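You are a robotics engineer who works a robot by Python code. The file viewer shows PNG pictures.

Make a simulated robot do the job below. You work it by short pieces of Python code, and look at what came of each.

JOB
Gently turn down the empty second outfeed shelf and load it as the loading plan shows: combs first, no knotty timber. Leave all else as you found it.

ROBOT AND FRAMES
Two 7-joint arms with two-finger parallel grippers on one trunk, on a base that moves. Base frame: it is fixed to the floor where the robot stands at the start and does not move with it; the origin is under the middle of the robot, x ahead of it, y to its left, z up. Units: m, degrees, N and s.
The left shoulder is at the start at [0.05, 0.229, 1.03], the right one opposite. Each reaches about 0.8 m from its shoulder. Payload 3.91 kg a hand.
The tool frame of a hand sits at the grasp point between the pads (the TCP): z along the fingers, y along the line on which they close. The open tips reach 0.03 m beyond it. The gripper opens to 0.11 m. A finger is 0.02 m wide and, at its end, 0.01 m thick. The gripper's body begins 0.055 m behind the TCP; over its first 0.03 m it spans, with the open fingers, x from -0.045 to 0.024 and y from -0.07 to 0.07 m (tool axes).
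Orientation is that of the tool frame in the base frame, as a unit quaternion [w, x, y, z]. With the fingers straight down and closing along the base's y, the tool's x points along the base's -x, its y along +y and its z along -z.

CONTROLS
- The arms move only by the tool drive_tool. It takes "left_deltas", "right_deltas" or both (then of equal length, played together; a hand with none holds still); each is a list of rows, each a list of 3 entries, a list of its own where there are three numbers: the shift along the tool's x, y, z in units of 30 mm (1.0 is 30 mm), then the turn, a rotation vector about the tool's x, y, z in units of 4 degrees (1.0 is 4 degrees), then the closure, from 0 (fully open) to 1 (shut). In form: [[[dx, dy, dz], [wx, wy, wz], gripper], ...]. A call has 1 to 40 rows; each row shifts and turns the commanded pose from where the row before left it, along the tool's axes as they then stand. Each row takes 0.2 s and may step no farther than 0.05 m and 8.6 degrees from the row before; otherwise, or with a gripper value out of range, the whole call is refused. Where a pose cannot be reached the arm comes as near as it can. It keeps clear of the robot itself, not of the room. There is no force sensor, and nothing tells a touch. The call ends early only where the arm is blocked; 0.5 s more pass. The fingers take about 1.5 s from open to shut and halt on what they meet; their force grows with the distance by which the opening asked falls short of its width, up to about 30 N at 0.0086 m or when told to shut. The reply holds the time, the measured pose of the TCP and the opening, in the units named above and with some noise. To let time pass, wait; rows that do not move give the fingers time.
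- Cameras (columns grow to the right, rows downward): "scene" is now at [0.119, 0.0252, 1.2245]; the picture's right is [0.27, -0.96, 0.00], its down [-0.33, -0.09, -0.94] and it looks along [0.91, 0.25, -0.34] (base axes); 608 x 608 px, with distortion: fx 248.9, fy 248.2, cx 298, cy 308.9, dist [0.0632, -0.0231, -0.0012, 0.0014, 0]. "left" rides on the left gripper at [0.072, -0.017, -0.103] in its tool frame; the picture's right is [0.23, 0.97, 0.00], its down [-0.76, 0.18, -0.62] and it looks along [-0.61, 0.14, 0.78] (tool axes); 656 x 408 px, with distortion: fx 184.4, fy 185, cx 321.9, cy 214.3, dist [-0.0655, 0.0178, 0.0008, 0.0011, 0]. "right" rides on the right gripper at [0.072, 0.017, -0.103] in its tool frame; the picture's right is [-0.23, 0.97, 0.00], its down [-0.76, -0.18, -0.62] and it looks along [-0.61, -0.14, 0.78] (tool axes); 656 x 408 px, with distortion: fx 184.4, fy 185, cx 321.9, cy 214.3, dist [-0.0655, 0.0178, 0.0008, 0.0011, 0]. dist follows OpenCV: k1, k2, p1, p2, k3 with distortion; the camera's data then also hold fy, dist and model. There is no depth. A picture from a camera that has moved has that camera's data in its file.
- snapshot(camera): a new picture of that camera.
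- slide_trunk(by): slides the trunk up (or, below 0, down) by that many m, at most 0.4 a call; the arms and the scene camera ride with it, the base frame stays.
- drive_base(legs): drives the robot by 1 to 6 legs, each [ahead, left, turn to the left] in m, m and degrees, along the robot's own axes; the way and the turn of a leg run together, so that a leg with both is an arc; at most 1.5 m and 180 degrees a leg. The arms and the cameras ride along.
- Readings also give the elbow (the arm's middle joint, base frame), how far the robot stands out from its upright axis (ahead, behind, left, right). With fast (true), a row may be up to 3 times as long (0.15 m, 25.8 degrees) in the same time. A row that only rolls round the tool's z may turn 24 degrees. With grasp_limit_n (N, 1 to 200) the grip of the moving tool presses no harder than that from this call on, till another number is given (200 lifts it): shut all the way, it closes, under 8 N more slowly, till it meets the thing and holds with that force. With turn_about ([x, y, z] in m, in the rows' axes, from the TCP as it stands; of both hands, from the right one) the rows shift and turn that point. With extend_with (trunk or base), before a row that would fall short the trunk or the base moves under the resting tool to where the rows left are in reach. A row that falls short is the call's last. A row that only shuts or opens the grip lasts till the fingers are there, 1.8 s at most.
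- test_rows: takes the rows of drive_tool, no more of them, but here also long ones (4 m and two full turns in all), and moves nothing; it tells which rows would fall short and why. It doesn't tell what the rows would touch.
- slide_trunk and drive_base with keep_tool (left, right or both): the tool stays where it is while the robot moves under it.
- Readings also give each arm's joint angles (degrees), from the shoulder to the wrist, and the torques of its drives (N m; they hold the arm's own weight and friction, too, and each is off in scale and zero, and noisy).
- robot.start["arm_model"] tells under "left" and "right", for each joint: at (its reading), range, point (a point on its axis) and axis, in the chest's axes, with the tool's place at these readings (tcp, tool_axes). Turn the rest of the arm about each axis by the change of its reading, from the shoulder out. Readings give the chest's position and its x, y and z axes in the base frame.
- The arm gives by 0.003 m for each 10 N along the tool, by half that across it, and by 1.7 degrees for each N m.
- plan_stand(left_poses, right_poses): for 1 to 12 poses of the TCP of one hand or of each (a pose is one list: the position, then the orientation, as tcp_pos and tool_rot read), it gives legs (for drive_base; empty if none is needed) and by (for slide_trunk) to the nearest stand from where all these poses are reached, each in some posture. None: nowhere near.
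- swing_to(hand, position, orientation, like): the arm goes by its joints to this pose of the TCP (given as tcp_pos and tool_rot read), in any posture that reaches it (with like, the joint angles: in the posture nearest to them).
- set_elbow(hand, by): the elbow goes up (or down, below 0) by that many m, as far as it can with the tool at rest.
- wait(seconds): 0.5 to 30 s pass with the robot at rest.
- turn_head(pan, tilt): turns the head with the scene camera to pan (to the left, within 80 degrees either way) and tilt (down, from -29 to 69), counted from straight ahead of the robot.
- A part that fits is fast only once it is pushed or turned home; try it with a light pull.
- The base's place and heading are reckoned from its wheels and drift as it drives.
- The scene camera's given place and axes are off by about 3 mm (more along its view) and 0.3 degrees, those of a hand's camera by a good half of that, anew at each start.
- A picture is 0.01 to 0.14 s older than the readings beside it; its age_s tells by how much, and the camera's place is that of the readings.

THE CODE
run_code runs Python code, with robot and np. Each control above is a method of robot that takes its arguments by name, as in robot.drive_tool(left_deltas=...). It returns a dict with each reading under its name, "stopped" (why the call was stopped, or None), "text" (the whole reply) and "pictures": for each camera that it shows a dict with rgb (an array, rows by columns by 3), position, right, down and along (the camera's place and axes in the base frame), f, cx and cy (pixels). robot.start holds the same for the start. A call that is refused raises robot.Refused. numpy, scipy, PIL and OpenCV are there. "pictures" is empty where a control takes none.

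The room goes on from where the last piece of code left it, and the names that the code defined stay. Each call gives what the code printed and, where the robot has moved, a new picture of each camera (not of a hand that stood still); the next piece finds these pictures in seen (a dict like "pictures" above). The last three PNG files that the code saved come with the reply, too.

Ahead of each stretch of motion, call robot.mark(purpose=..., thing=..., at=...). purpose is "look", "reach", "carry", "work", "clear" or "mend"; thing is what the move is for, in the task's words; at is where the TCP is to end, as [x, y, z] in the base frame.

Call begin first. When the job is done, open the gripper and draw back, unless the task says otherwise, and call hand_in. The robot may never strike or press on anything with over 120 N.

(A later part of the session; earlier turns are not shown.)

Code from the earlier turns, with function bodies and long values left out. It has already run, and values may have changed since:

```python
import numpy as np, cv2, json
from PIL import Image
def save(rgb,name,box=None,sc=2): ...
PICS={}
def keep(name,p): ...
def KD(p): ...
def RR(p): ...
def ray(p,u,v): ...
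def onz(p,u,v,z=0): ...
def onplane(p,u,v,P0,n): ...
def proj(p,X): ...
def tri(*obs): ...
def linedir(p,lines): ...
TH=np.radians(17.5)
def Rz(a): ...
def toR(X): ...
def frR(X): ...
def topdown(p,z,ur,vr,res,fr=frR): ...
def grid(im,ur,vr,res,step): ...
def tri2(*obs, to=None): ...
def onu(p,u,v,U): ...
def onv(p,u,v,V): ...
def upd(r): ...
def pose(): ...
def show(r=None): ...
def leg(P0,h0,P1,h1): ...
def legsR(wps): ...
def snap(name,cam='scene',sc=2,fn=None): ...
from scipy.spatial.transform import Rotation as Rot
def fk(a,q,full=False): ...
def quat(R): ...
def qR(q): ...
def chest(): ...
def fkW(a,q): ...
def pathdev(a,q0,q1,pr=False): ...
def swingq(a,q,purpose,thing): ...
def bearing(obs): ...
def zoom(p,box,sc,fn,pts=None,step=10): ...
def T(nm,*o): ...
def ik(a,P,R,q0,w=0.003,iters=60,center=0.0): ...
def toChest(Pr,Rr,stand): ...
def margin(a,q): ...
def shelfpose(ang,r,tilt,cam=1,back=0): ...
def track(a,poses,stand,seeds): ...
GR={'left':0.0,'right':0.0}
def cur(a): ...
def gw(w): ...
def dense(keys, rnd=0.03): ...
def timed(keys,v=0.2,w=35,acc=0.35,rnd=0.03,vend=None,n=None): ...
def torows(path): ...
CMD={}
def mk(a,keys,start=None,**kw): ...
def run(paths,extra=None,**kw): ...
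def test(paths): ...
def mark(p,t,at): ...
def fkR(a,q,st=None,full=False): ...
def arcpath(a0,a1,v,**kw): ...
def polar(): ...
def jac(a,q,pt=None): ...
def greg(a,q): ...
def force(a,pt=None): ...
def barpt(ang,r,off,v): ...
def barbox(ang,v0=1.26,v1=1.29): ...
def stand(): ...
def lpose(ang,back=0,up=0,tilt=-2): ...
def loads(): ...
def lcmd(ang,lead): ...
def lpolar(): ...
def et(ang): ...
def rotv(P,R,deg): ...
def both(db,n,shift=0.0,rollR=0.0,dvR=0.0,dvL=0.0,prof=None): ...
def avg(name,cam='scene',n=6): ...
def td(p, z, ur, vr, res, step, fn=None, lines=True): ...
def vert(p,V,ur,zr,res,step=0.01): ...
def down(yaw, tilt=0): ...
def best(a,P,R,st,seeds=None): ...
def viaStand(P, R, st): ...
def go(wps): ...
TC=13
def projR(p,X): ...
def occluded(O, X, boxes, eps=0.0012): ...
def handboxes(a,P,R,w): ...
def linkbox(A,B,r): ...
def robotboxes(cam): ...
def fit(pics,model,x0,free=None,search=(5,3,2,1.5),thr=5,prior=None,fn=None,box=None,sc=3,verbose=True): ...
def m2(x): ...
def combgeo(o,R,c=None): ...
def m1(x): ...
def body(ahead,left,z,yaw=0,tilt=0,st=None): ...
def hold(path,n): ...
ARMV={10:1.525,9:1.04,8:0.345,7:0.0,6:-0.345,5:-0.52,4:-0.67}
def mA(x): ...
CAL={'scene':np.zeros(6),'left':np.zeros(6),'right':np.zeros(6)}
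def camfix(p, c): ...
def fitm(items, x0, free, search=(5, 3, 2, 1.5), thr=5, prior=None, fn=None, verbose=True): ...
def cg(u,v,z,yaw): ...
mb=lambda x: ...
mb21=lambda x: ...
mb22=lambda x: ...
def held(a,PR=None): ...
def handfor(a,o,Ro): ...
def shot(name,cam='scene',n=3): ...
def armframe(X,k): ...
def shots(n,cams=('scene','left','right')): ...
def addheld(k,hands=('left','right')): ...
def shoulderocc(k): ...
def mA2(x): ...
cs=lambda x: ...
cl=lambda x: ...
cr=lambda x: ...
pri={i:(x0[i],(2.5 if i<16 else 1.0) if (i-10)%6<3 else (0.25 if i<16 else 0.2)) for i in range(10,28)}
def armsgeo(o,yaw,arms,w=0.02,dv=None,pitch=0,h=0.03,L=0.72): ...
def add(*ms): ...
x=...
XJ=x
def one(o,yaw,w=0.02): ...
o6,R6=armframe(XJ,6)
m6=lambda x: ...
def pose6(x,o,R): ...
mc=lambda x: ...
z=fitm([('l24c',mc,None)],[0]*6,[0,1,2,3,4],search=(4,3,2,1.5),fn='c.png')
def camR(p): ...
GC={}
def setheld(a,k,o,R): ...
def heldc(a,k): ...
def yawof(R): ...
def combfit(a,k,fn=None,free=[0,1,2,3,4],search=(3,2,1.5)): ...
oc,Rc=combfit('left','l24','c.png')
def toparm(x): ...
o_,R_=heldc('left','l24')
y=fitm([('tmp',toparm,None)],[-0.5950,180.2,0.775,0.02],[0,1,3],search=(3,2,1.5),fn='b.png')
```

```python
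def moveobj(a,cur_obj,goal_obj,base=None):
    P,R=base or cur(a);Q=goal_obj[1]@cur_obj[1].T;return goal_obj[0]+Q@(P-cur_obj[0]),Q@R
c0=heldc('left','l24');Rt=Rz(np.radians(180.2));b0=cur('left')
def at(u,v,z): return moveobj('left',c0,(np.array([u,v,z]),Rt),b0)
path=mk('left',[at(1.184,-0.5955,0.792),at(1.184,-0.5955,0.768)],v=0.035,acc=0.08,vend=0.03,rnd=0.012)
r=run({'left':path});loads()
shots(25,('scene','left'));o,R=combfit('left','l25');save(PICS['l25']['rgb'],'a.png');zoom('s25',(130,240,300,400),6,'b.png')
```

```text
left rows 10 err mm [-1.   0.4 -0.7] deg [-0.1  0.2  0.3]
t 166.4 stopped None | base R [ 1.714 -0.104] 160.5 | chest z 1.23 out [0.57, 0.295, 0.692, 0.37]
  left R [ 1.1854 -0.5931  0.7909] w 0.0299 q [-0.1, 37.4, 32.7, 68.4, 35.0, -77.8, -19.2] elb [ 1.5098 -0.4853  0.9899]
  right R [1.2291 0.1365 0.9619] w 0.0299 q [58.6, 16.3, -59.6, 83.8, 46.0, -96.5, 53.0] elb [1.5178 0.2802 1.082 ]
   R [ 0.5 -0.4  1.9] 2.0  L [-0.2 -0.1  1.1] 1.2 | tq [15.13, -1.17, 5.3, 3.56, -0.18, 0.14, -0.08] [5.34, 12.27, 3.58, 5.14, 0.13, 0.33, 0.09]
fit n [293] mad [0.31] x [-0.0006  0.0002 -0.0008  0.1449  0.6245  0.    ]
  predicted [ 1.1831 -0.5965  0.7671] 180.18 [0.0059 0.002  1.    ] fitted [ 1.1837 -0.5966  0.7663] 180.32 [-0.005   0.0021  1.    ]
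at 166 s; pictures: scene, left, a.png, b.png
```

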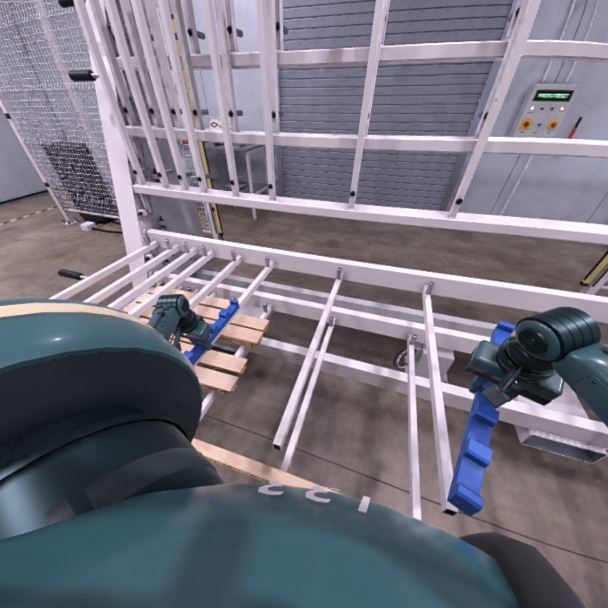

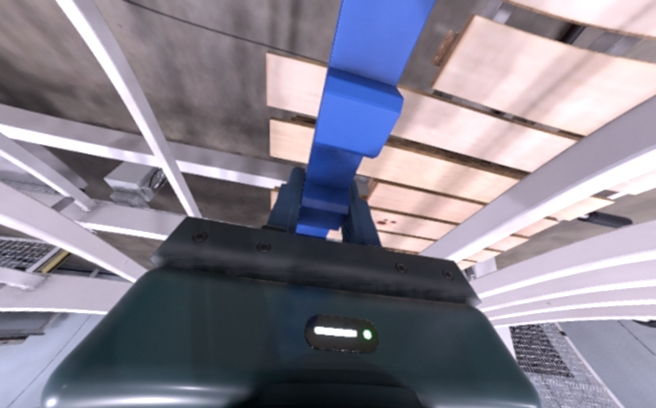

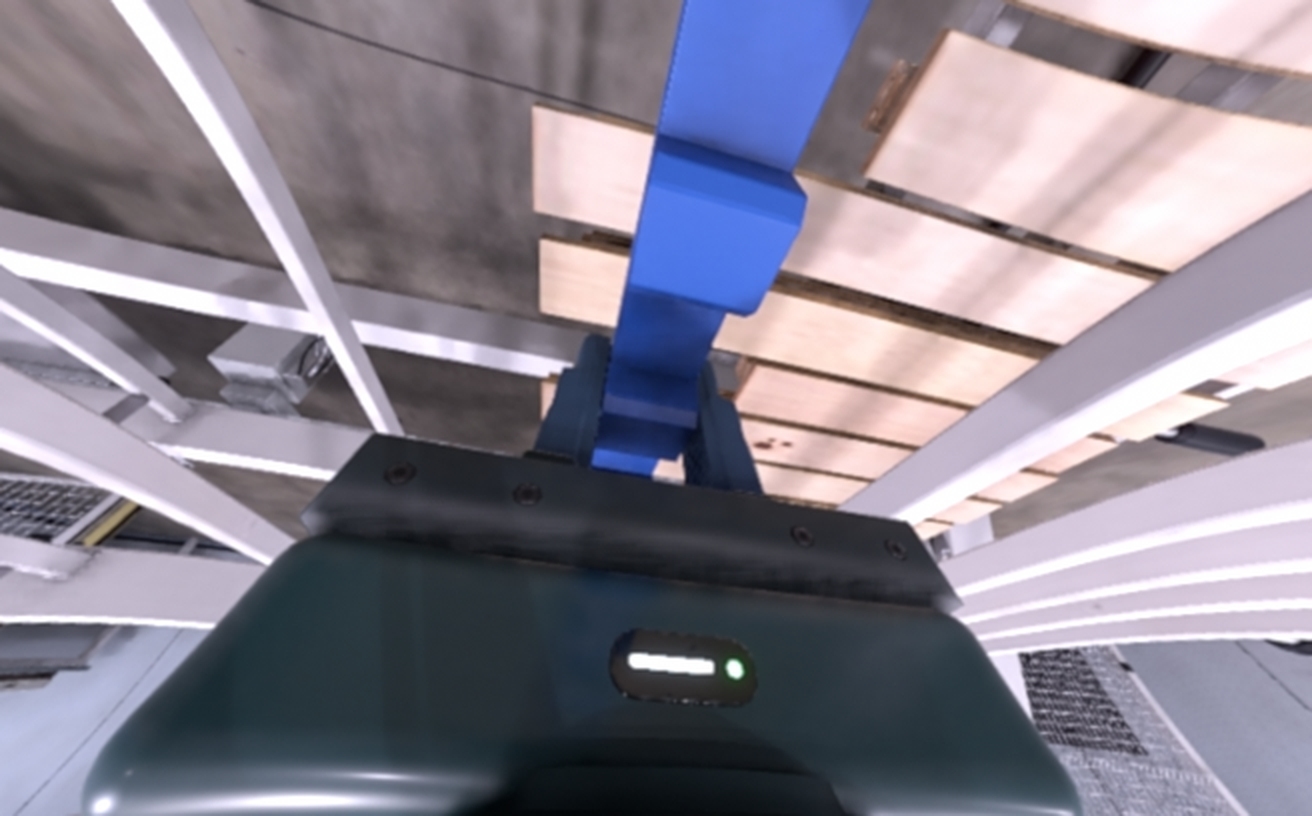

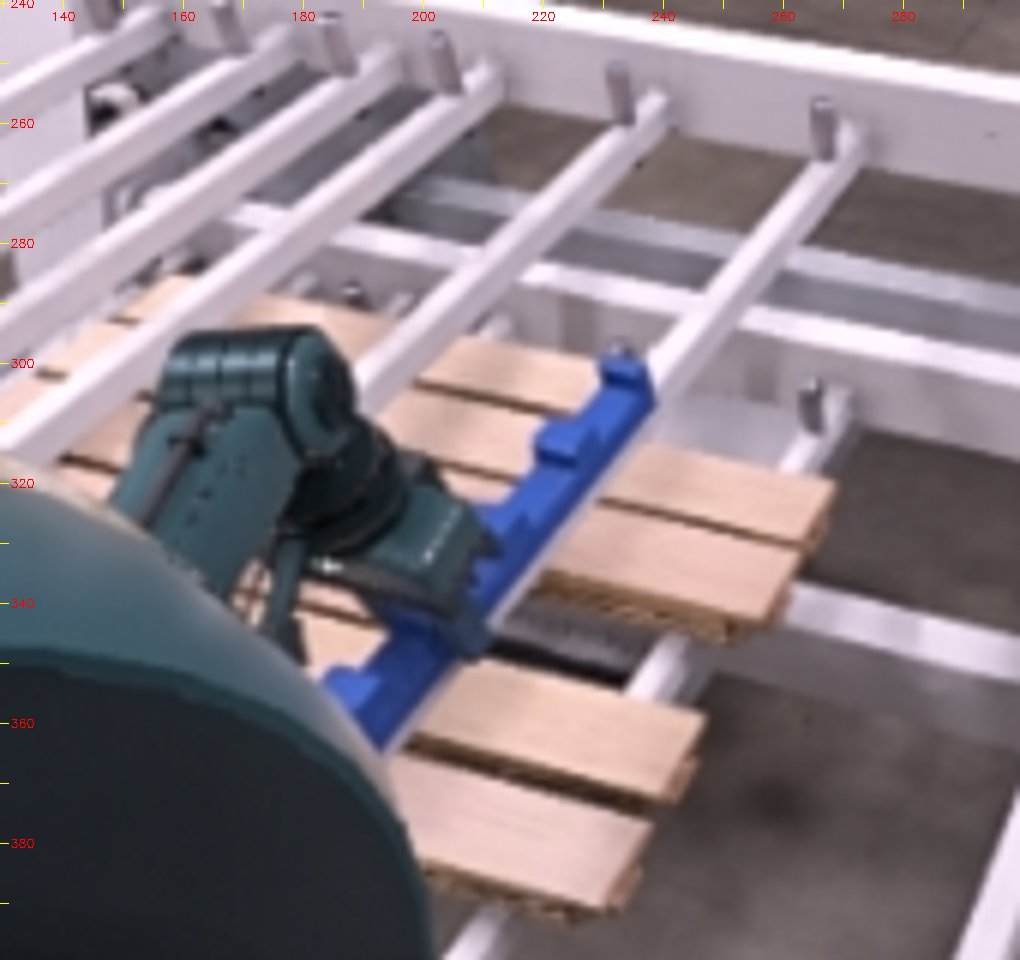

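```python
mark('work','first comb against the tip of arm 6',at(1.168,-0.5955,0.76)[0])
path=mk('left',[at(1.182,-0.5955,0.7605),at(1.167,-0.5955,0.7595)],start=CMD['left'],v=0.02,acc=0.08,rnd=0.004)
r=run({'left':path});loads()
shots(26,('scene','left'));o,R=combfit('left','l26')
```

```text
left rows 6 err mm [ 5.  -2.1  4.7] deg [ 0.  -0.2  0.1]
t 167.9 stopped None | base R [ 1.7142 -0.1041] 160.5 | chest z 1.2318 out [0.568, 0.295, 0.696, 0.372]
  left R [ 1.1743 -0.5957  0.7878] w 0.0299 q [3.7, 38.2, 30.4, 63.3, 34.3, -76.4, -20.2] elb [ 1.4931 -0.4789  0.9973]
  right R [1.2295 0.1366 0.9618] w 0.0299 q [58.6, 16.3, -59.6, 83.8, 46.0, -96.5, 52.9] elb [1.5178 0.2802 1.082 ]
   R [ 0.5 -0.4  2. ] 2.1  L [-12.3  -1.6  -7.9] 14.7 | tq [15.11, -1.19, 5.32, 3.67, -0.2, 0.16, -0.05] [8.93, 11.31, 1.97, 4.71, 0.51, 2.11, 0.01]
fit n [286] mad [0.31] x [-0.0007  0.0001 -0.001   0.0445  0.85    0.    ]
  predicted [ 1.1722 -0.5959  0.762 ] 180.25 [-0.0003 -0.0014  1.    ] fitted [ 1.1728 -0.596   0.761 ] 180.29 [-0.0151 -0.0014  0.9999]
at 168 s; pictures: scene, left
```

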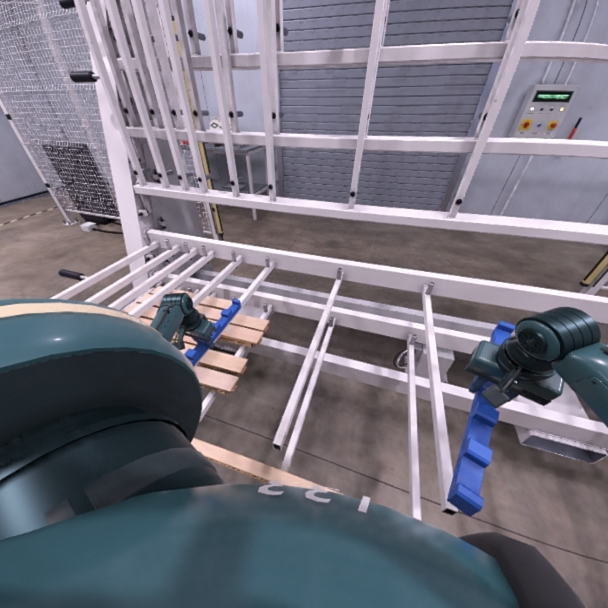

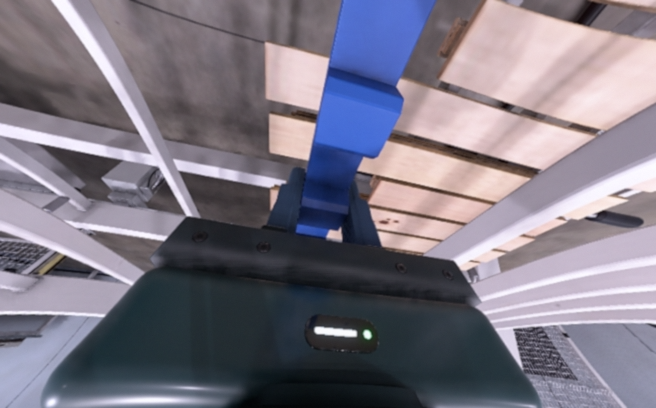

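```python
P,R=CMD['left'];GR['left']=gw(0.065)
PLw=body(0.46,0.33,0.99,0,TC)
path=mk('left',[(P+[0.004,0,0.075],None),(P+[0.03,0.04,0.15],None),PLw],start=(P,R),rnd=0.05)
mark('clear','first comb',PLw[0])
r=run({'left':hold(path,1)})
mark('carry','second comb onto arm 7',[1.17,-0.25,0.79])
r=upd(robot.turn_head(pan=0,tilt=42))
go([(1.73,-0.11,205)])
shots(27);save(PICS['s27']['rgb'],'a.png')
```

```text
left rows 15 err mm [-0.3  1.1  0. ] deg [-0.2  0.3 -0.2]
t 171.8 stopped None | base R [ 1.714 -0.104] 160.5 | chest z 1.2298 out [0.569, 0.295, 0.531, 0.371]
  left R [ 1.1701 -0.2605  0.99  ] w 0.065 q [30.4, 48.5, -20.9, 109.8, 52.6, -103.7, 29.1] elb [ 1.399  -0.4785  1.0567]
  right R [1.2285 0.1384 0.9615] w 0.0299 q [58.7, 16.3, -59.6, 83.8, 46.1, -96.6, 53.0] elb [1.5159 0.2798 1.0845]
t 175.6 stopped stopped in leg 1: the robot was blocked (the scanner: something stands in the base's way); the commanded pose is now the measured one | base R [ 1.7116 -0.1068] 162.0 | chest z 1.2298 out [0.569, 0.295, 0.531, 0.371]
  left R [ 1.1748 -0.2722  0.9914] w 0.065 q [30.3, 48.5, -20.8, 109.8, 52.6, -103.6, 29.0] elb [ 1.4078 -0.4834  1.0617]
  right R [1.2233 0.1276 0.9623] w 0.0299 q [58.7, 16.3, -59.6, 83.8, 46.1, -96.6, 53.0] elb [1.5113 0.2788 1.081 ]
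at 176 s; pictures: scene, right, left, a.png
```

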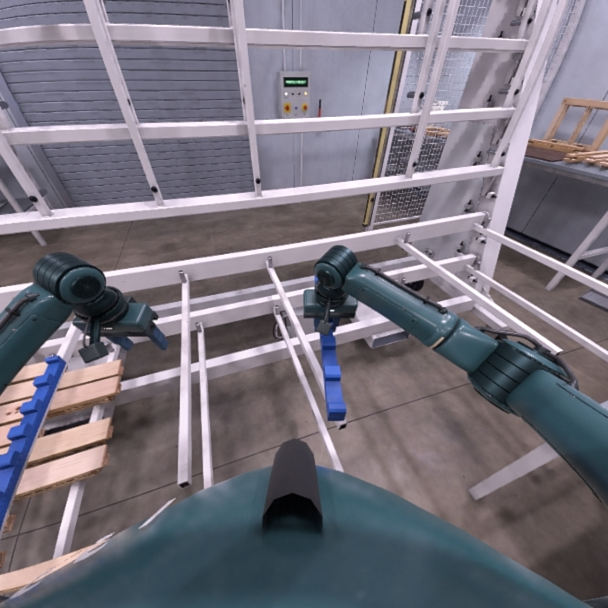

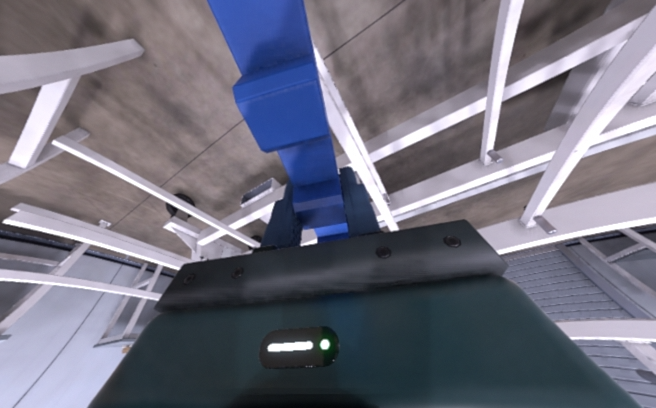

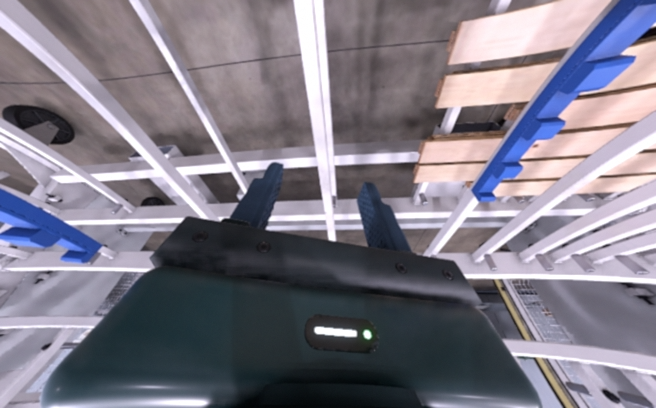

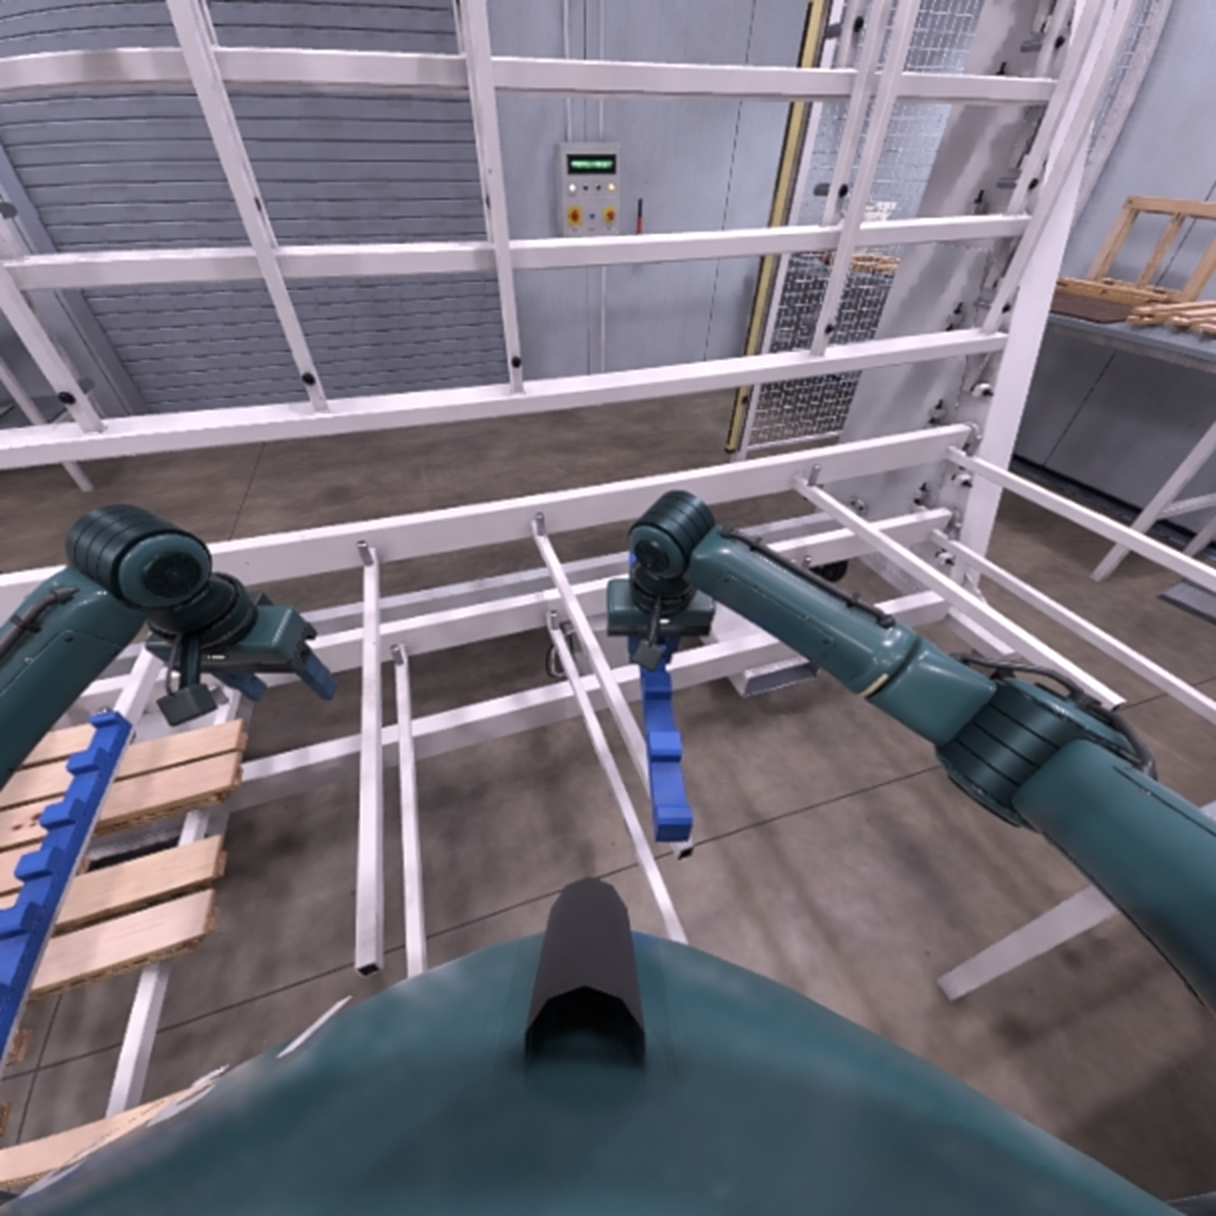

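```python
go([(1.765,-0.10,165),(1.77,-0.135,210)])
shots(28);save(PICS['s28']['rgb'],'a.png')
```

```text
t 178.6 stopped None | base R [ 1.7674 -0.1351] -150.4 | chest z 1.2307 out [0.569, 0.295, 0.531, 0.371]
  left R [ 1.5323 -0.6447  0.9902] w 0.065 q [30.3, 48.5, -20.7, 109.9, 52.6, -103.6, 29.0] elb [ 1.8439 -0.6126  1.0566]
  right R [ 1.269  -0.3401  0.9622] w 0.0299 q [58.7, 16.3, -59.6, 83.8, 46.0, -96.6, 53.0] elb [ 1.3512 -0.0282  1.0814]
at 179 s; pictures: scene, right, left, a.png
```

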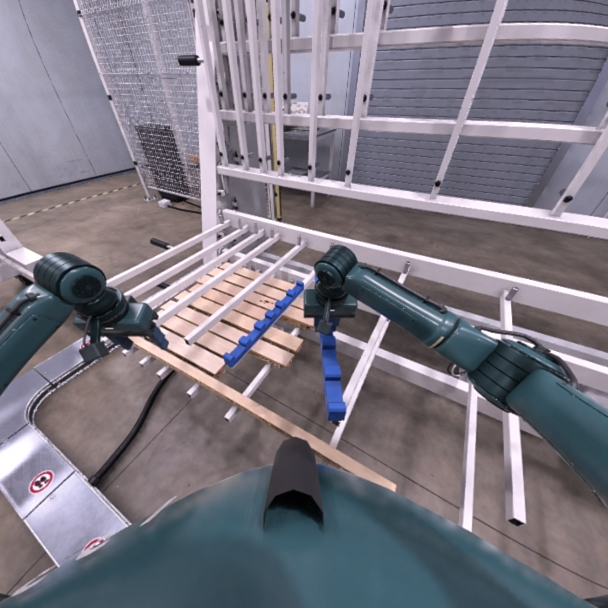

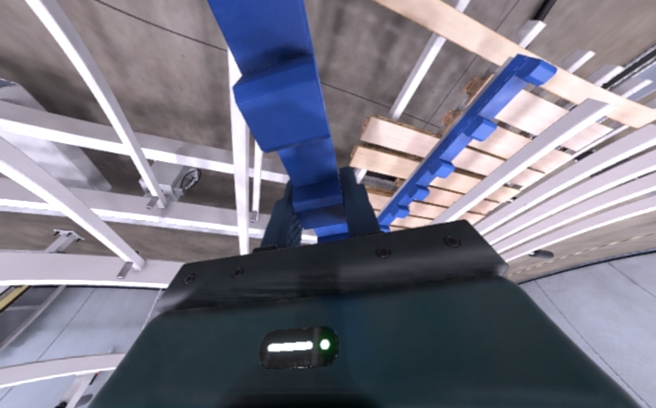

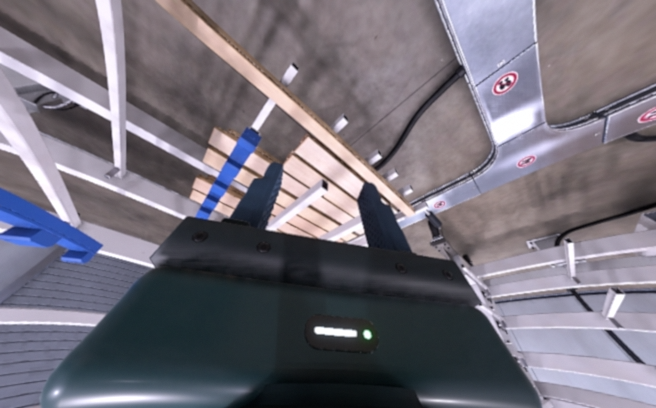

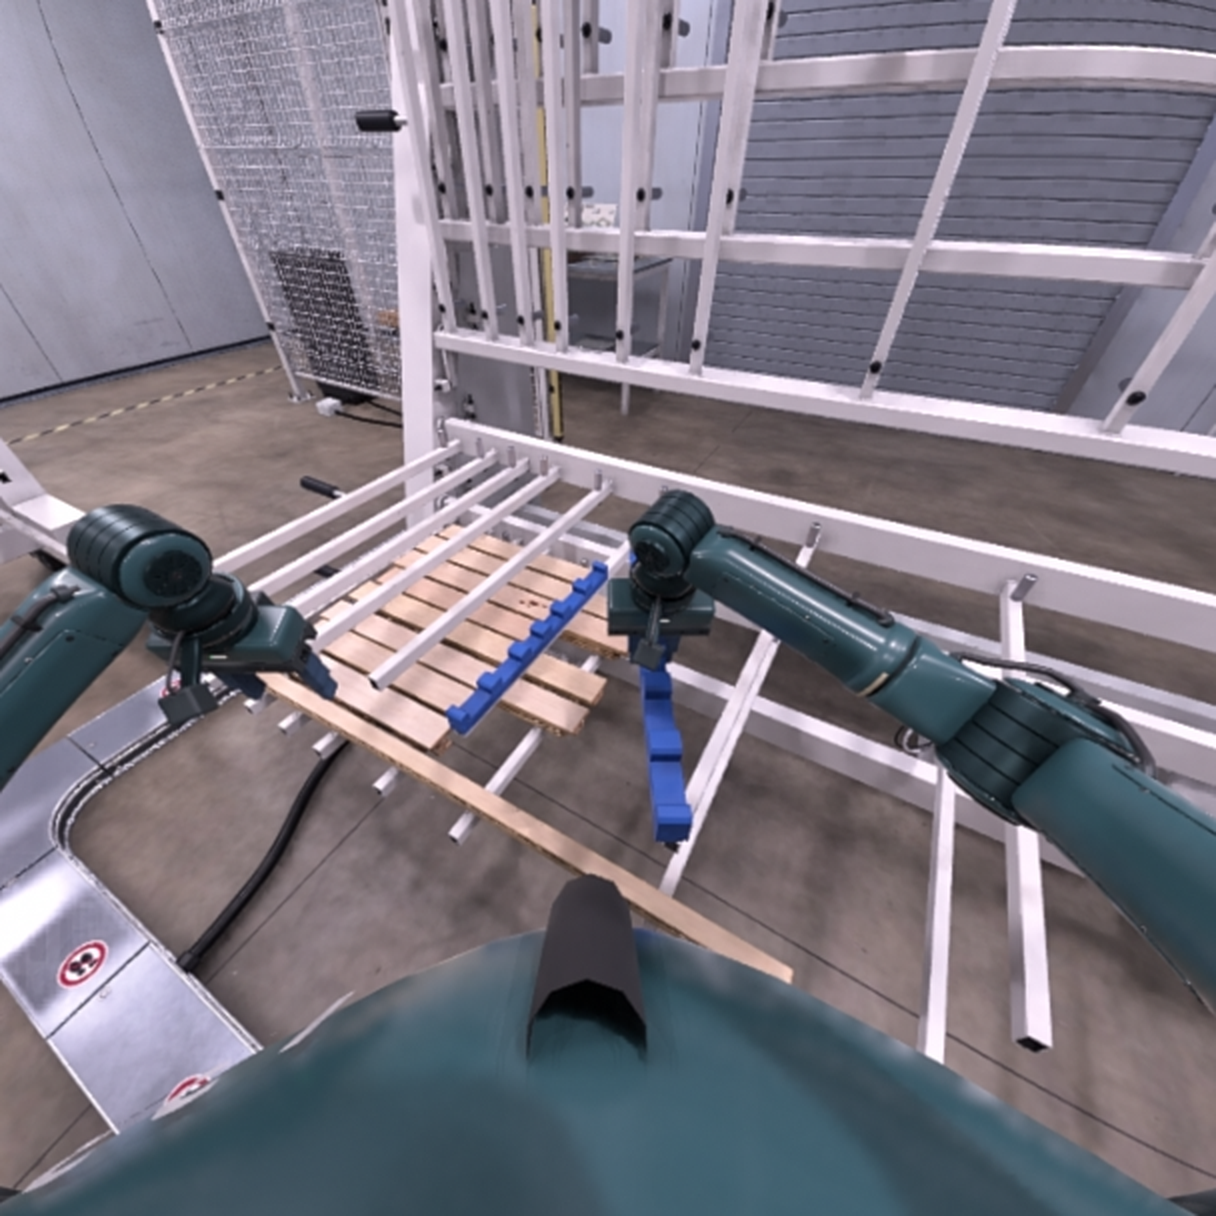

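```python
ARMV.update({6:-0.3454,5:-0.5304,4:-0.6997,8:0.3666})
COMBS={6:0.0}
def combon(o,R,k,dx=0): return combgeo(o+R@[0.2184+dx,-ARMV[k],-0.013],R)
def shelf(x,combs=None,arms=(4,5,6,7,8),dx=0):
    o=np.array(x[:3]);R=Rz(np.radians(x[3]));ms=[armsgeo(o,x[3],arms)]+[combon(o,R,k,dx) for k in (combs if combs is not None else COMBS)]
    return add(*ms)
for k in('s28','l28','r28'): addheld(k,('right',))
t8=toR(onz('s28',517,519,0.775));print(t8)
XS=fitm([(k,shelf,None) for k in('s28',)],[t8[0],t8[1]-0.3666,0.775,180.2],[0,1,3],search=(8,5,3,2))
msd=lambda x:shelf(x,dx=x[4]);cs=lambda x:x[5:11];cl=lambda x:x[11:17];cr=lambda x:x[17:23]
x0=list(XS)+[0]+list(CAL['scene'])+list(CAL['left'])+list(CAL['right'])
pri={i:(x0[i],(2.5 if i<11 else 1.0) if (i-5)%6<3 else (0.25 if i<11 else 0.2)) for i in range(5,23)}
x=fitm([('s28',msd,cs),('l28',msd,cl),('r28',msd,cr)],x0,list(range(23)),search=(4,3,2,1.5),prior=pri,fn='a.png');XS=x[:4].copy()
for k in('s28','l28','r28'): camfix(PICS[k],CAL[PICS[k]['cam']])
zoom('r28',(470,30,600,130),9,'b.png')
```

```text
[1.3888 0.1169 0.775 ]
fit n [508] mad [0.54] x [  1.3869  -0.245    0.775  179.5581]
fit n [506, 216, 789] mad [0.26, 0.47, 0.27] x [  1.3877  -0.2449   0.7715 179.4833   0.0015   2.9141   4.241   -1.7606   0.1763  -0.0787   0.4123   2.5557   3.8198  -2.2425   0.1665  -0.2151
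  -0.0891  -0.5395  -0.2488   5.2857  -0.1884   0.0428   0.0301]
at 179 s; pictures: a.png, b.png
```

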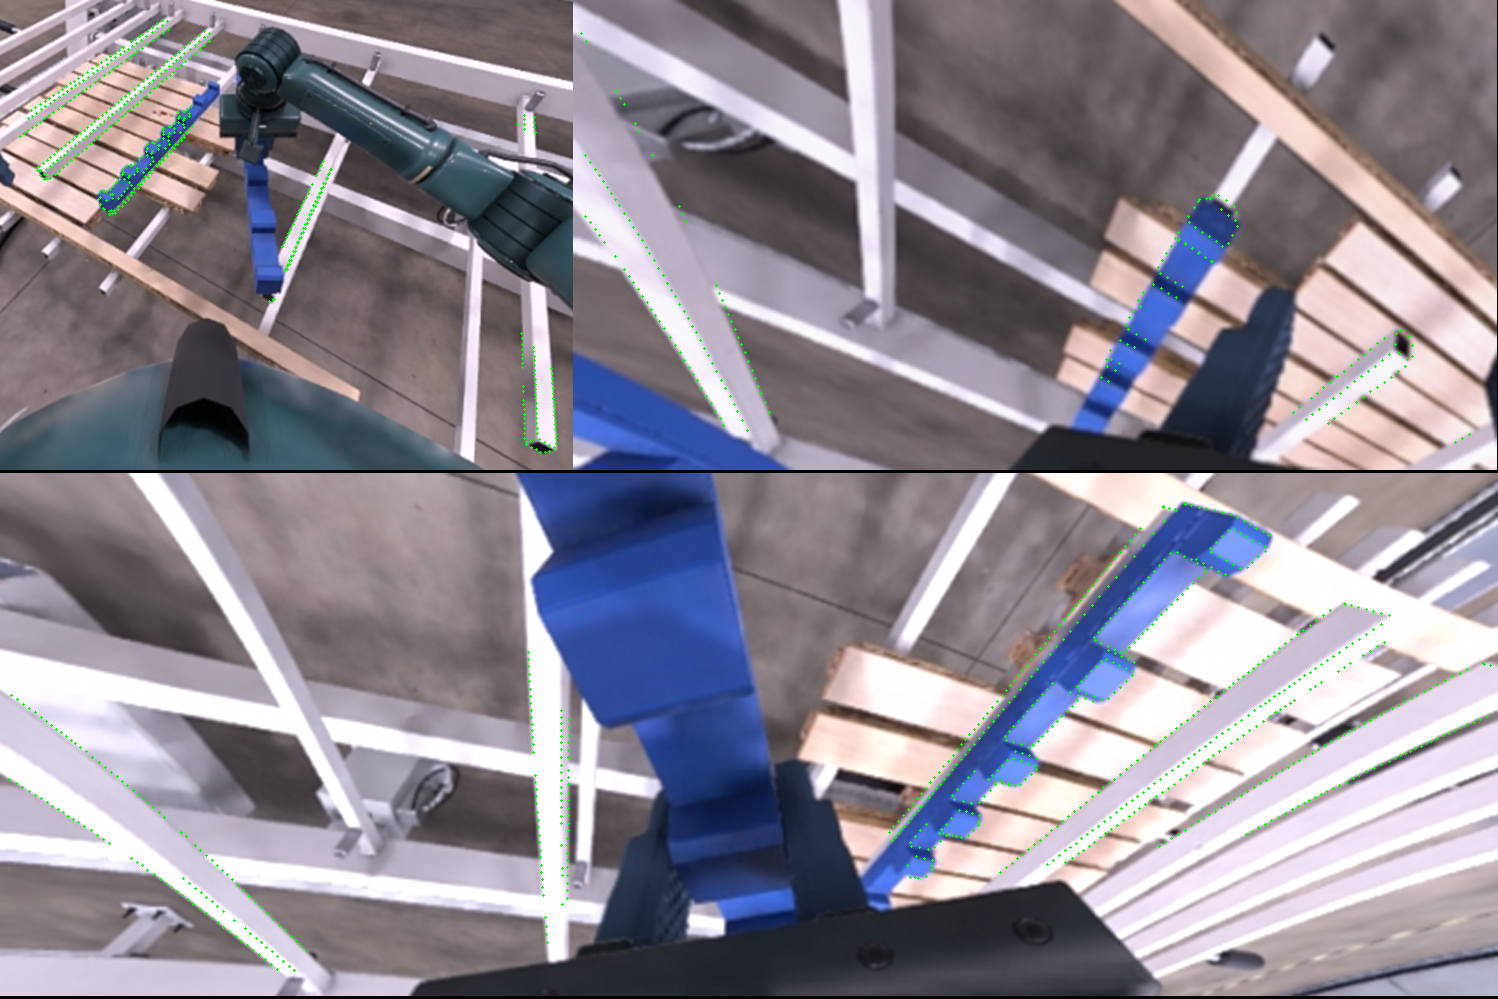

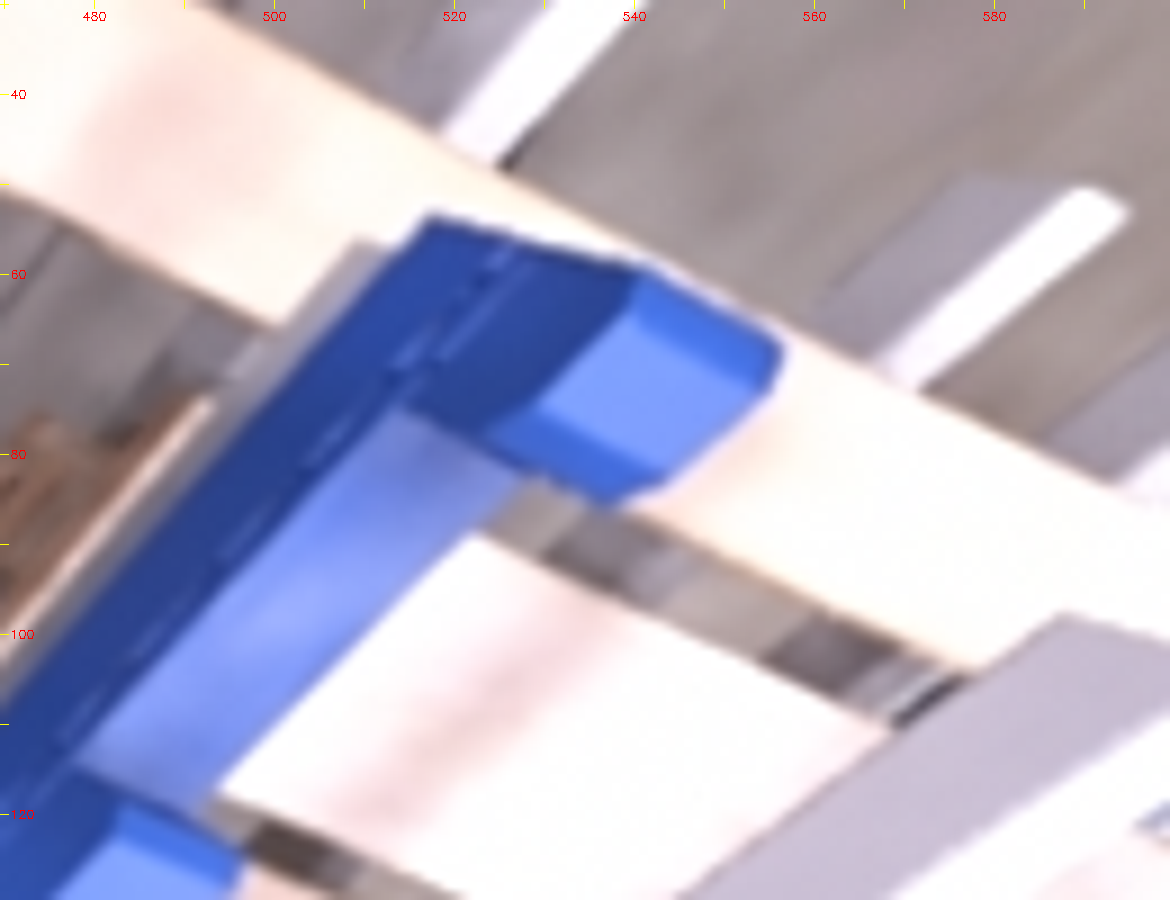

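```python
o7=np.array([XS[0],XS[1],0.775]);R7=Rz(np.radians(XS[3]))
c0=heldc('right','r28')
Ph,Rh=moveobj('right',c0,(o7+R7@[0.2184-0.011,-0.030,0.045],R7))
path=mk('right',[(Ph,Rh)],v=0.18)
test({'right':path+[moveobj('right',c0,(o7+R7@[0.223,0,-0.016],R7))+(1.0,)]})
r=run({'right':path})
shots(29);oc,Rc=combfit('right','r29','c.png')
for k in('s29','l29','r29'): addheld(k,('right',))
def armfit(k,a,x0,fn='b.png'):
    PICS['tmp']=dict(PICS[k]);o_,R_=heldc(a,k);PICS['tmp']['occ']=PICS[k]['occ0']+[(o_,R_,[-0.23,-0.0152,0],[0.225,0.0152,0.039])]
    return fitm([('tmp',toparm,None)],x0,[0,1,3],search=(4,3,2,1.5),fn=fn)
y=armfit('r29','right',[(o7+R7@[0.207,0,0])[1],XS[3],0.775,0.0205])
td('r29',0.775,(1.05,1.27),(-0.28,-0.18),0.0002,0.01,'a.png')
X2=fitm([('r29',shelf,None)],[*o7,XS[3]],[0,1,2,3],search=(4,3,2,1.5));X3=fitm([('s29',shelf,None)],[*o7,XS[3]],[0,1,3],search=(4,3,2,1.5))
```

```text
every row is in reach
right rows 8 err mm [-0.7 -1.1 -0.9] deg [ 0.3 -0.   0.1]
t 180.7 stopped None | base R [ 1.7674 -0.1352] -150.4 | chest z 1.2302 out [0.592, 0.295, 0.531, 0.436]
  left R [ 1.5324 -0.6451  0.9901] w 0.065 q [30.4, 48.5, -20.7, 109.9, 52.6, -103.7, 29.0] elb [ 1.846  -0.6143  1.0557]
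  right R [ 1.1803 -0.2141  0.8478] w 0.0299 q [47.2, 28.3, -55.4, 75.3, 39.8, -84.6, 66.5] elb [1.3641 0.0508 1.0486]
fit n [279] mad [0.29] x [-0.0001 -0.0004 -0.0007 -0.3131  0.6235  0.    ]
  predicted [ 1.1799 -0.214   0.8198] 179.46 [ 0.0005 -0.005   0.9999] fitted [ 1.18   -0.2135  0.8191] 179.14 [-0.0104 -0.005   0.9998]
fit n [106] mad [0.12] x [ -0.2425 179.7069   0.775    0.0217]
fit n [487] mad [0.4] x [  1.3885  -0.2455   0.7726 179.5205]
fit n [573] mad [0.44] x [  1.3872  -0.2463   0.775  179.7321]
at 181 s; pictures: scene, right, c.png, b.png, a.png
```

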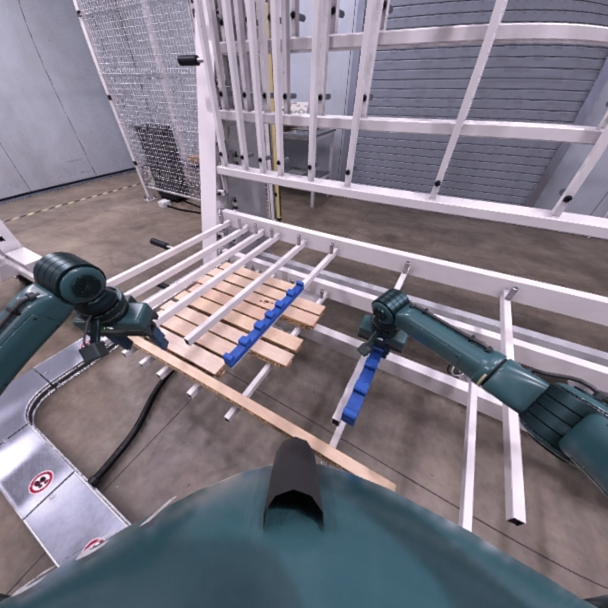

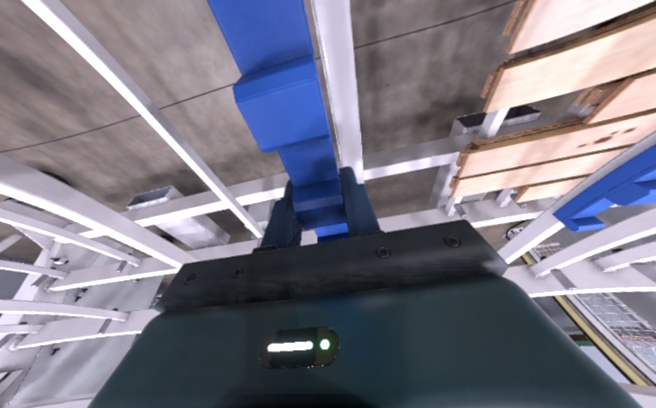

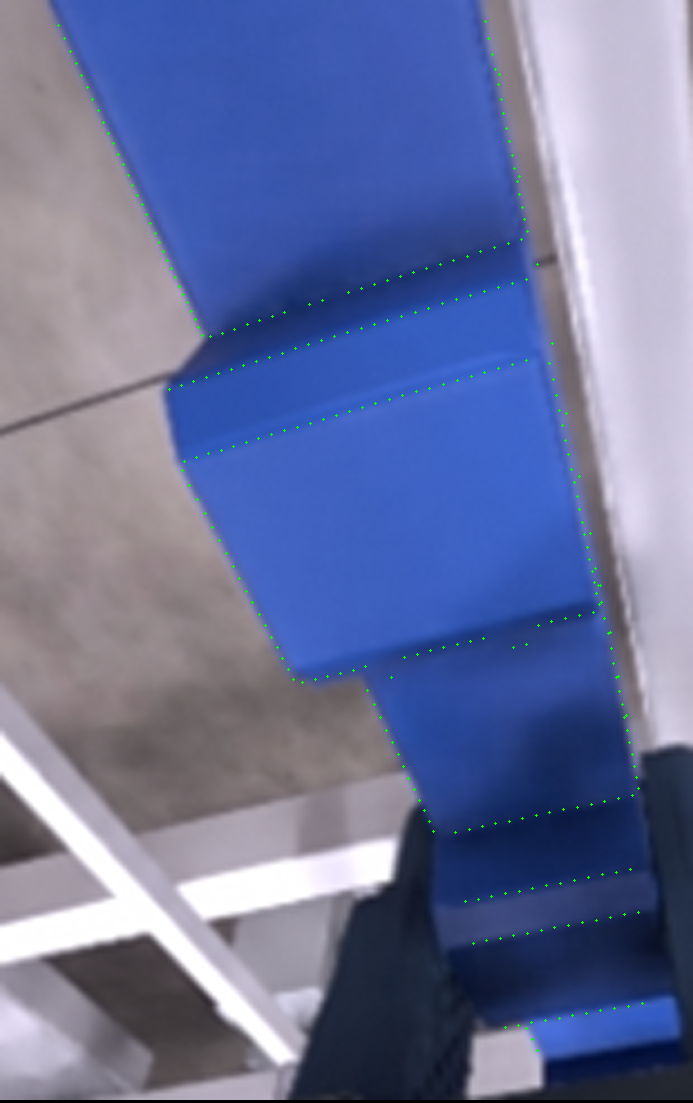

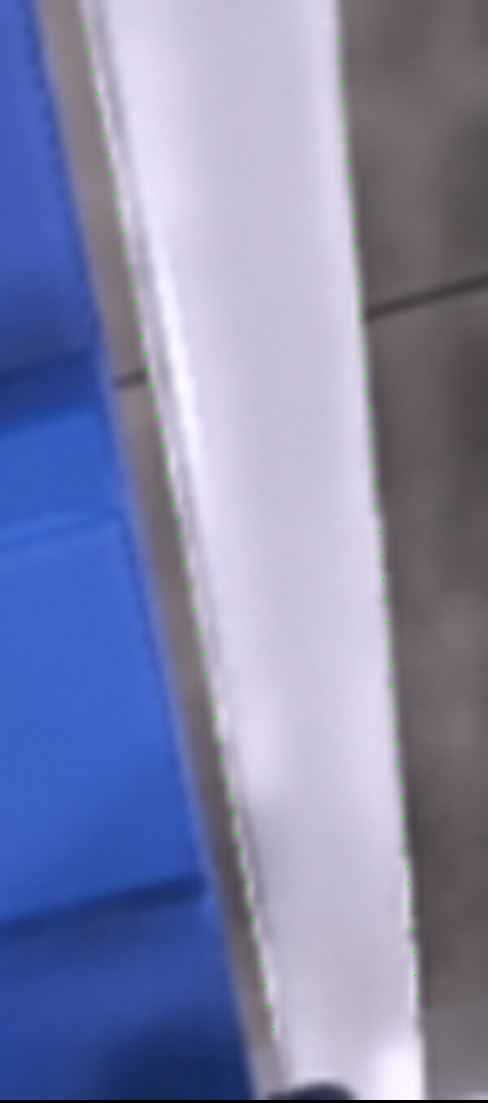

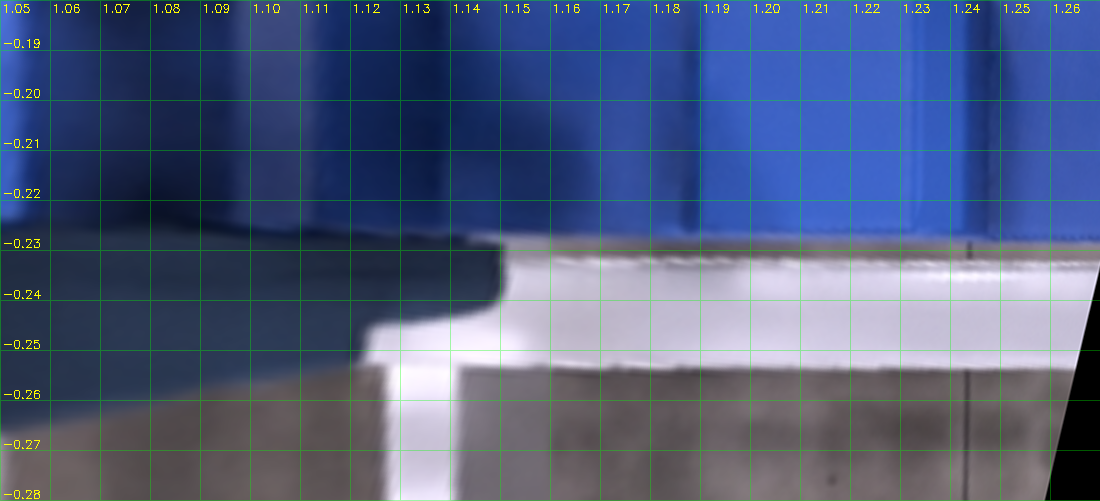

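```python
oc,Rc=heldc('right','r29')
PICS['tmp']=dict(PICS['s29']);PICS['tmp']['occ']=PICS['s29']['occ0']
z=fitm([('tmp',lambda x:combgeo(*pose6(x,oc,Rc)),None)],[0]*6,[0,1,3],search=(3,2,1.5),fn='a.png');o,R=pose6(z,oc,Rc);print('scene comb',o,yawof(R),'near end',o+R@[-0.2,0,0],'hand-based',oc+Rc@[-0.2,0,0])
y=fitm([('s29',lambda x:one(x[:3],x[3]),None)],[1.3872,-0.2455,0.775,179.6],[0,1,3],search=(3,2,1.5),fn='b.png');print('scene arm at 1.38',y[1],' at 1.18',(y[:3]+Rz(np.radians(y[3]))@[0.207,0,0])[1])
for k in('r22','r28','r29'): combfit('right',k,free=[0,1,3])
for k in('l21','l24','l25'): combfit('left',k,free=[0,1,3])
P,R=cur('right');print('tool yaw',np.degrees(np.arctan2(R[1,1],R[0,1]))%360-90)
```

```text
fit n [85] mad [0.24] x [-0.0005  0.0016  0.     -0.1799  0.      0.    ]
scene comb [ 1.1804 -0.2156  0.8197] 179.27552972998583 near end [ 1.3804 -0.2181  0.8196] hand-based [ 1.3799 -0.2159  0.8197]
fit n [25] mad [0.14] x [  1.3858  -0.2469   0.775  179.8238]
scene arm at 1.38 -0.246867817909476  at 1.18 -0.24623141445683022
fit n [259] mad [0.26] x [ 0.     -0.0002  0.     -0.1145  0.      0.    ]
  predicted [1.6446 1.033  0.8343] 90.87 [ 0.0001 -0.      0.9999] fitted [1.6448 1.033  0.8343] 90.75 [ 0.0001 -0.      0.9999]
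fit n [277] mad [0.36] x [ 0.0002 -0.0001  0.     -0.0794  0.      0.    ]
  predicted [ 1.2685 -0.3405  0.9335] 209.86 [0.0042 0.0034 1.    ] fitted [ 1.2683 -0.3406  0.9335] 209.78 [0.0042 0.0034 1.    ]
fit n [280] mad [0.41] x [ 0.0003 -0.0003  0.     -0.2002  0.      0.    ]
  predicted [ 1.1799 -0.214   0.8198] 179.46 [ 0.0005 -0.005   0.9999] fitted [ 1.1796 -0.2136  0.8198] 179.26 [ 0.0005 -0.005   0.9999]
fit n [248] mad [0.34] x [-0.0001 -0.0001  0.     -0.0339  0.      0.    ]
  predicted [1.5643 1.032  0.8343] 90.75 [0.0001 0.     1.    ] fitted [1.5643 1.0319 0.8343] 90.71 [0.0001 0.     1.    ]
fit n [277] mad [0.31] x [-0.0003 -0.0002  0.     -0.2171  0.      0.    ]
  predicted [ 1.1798 -0.6239  0.8202] 180.31 [-0.0011 -0.0008  1.    ] fitted [ 1.18   -0.6237  0.8202] 180.09 [-0.0011 -0.0008  1.    ]
fit n [289] mad [0.38] x [-0.0003  0.0001  0.      0.0729  0.      0.    ]
  predicted [ 1.1831 -0.5965  0.7671] 180.18 [0.0059 0.002  1.    ] fitted [ 1.1834 -0.5966  0.7671] 180.25 [0.0059 0.002  1.    ]
tool yaw 179.23484194829808
at 181 s; pictures: a.png, b.png
```

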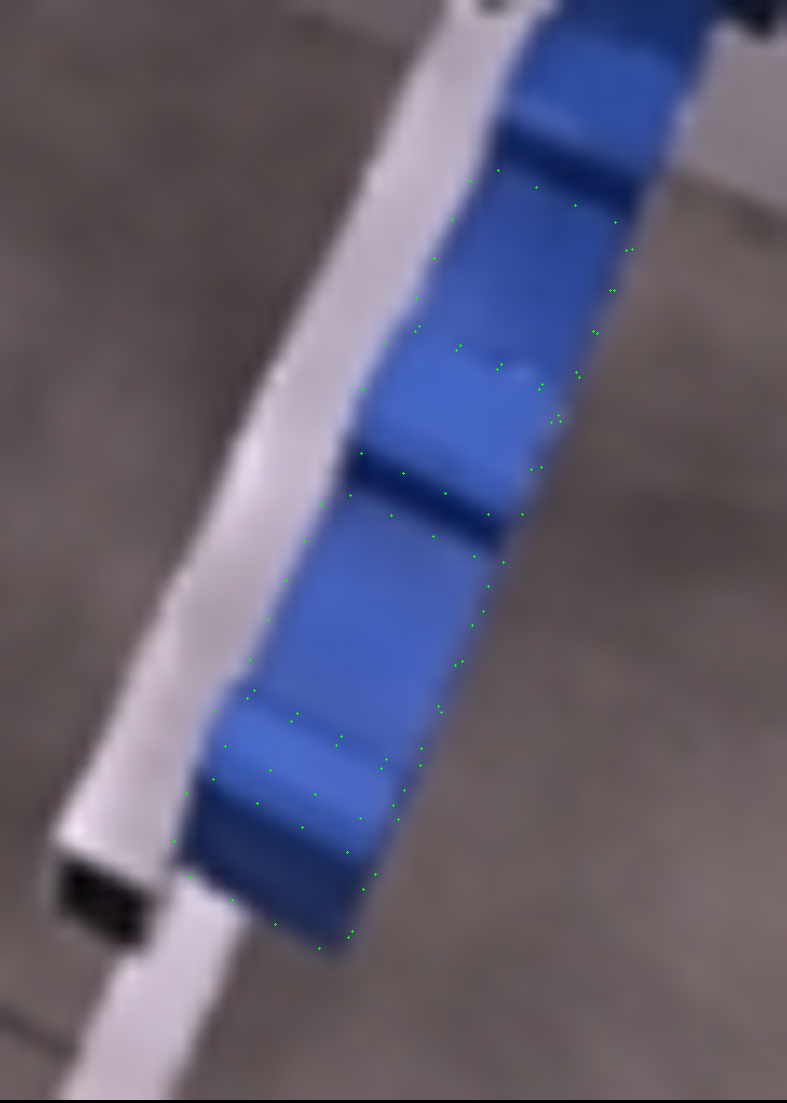

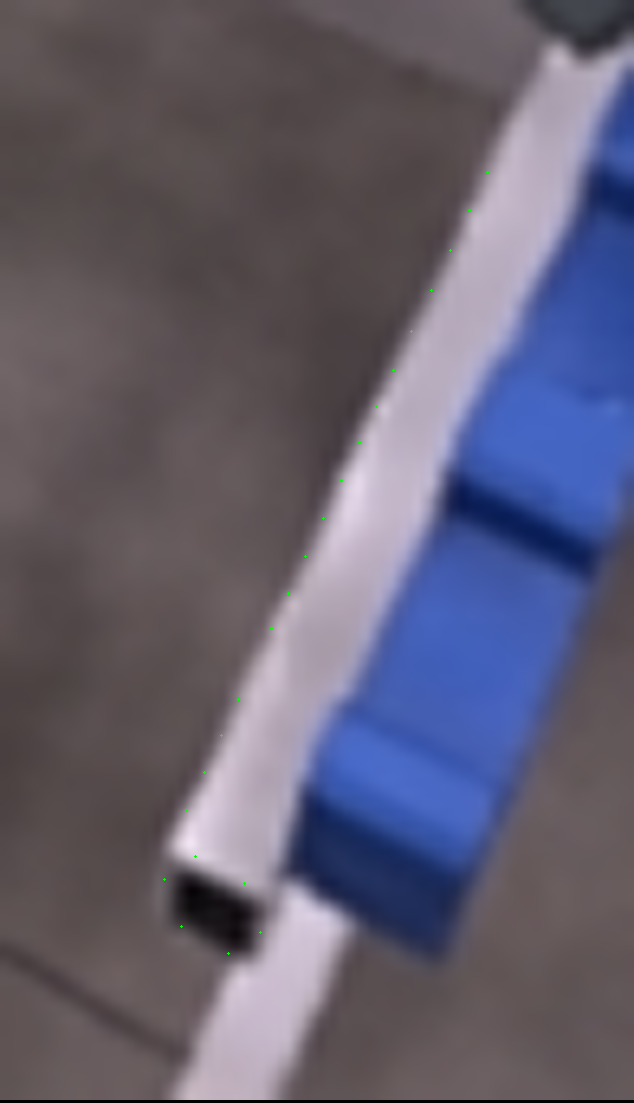

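```python
oc,Rc=heldc('right','r29');c0=(oc+[0,0.0002,0],Rz(np.radians(-0.13))@Rc);Rt=Rz(np.radians(179.6));b0=cur('right')
def at(u,v,z): return moveobj('right',c0,(np.array([u,v,z]),Rt),b0)
path=mk('right',[at(1.181,-0.2431,0.792),at(1.181,-0.2431,0.768)],v=0.035,acc=0.08,vend=0.03,rnd=0.012)
r=run({'right':path});loads()
shots(30,('scene','right'));o,R=combfit('right','r30');zoom('s30',(300,280,440,440),6,'b.png')
```

```text
right rows 10 err mm [-0.1  0.7 -0.1] deg [-0.2 -0.1  0.1]
t 183.1 stopped None | base R [ 1.7674 -0.1352] -150.4 | chest z 1.2302 out [0.604, 0.295, 0.531, 0.396]
  left R [ 1.5324 -0.6451  0.9901] w 0.065 q [30.4, 48.5, -20.7, 109.9, 52.6, -103.7, 29.0] elb [ 1.846  -0.6143  1.0557]
  right R [ 1.1813 -0.2427  0.7959] w 0.0299 q [46.5, 20.4, -57.1, 62.3, 36.5, -76.6, 64.8] elb [1.3759 0.0115 1.0339]
   R [0.6 0.1 2. ] 2.1  L [-0.   0.5  0.5] 0.7 | tq [14.39, 0.96, 4.12, 4.47, -0.25, 0.1, 0.06] [9.95, 5.77, 5.42, 2.67, 0.02, 0.23, 0.04]
fit n [275] mad [0.32] x [-0.0001 -0.0004 -0.0007 -0.2891  0.598   0.    ]
  predicted [ 1.1826 -0.2444  0.7703] 179.72 [0.0001 0.003  1.    ] fitted [ 1.1827 -0.244   0.7696] 179.44 [-0.0104  0.003   0.9999]
at 183 s; pictures: scene, right, b.png
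```

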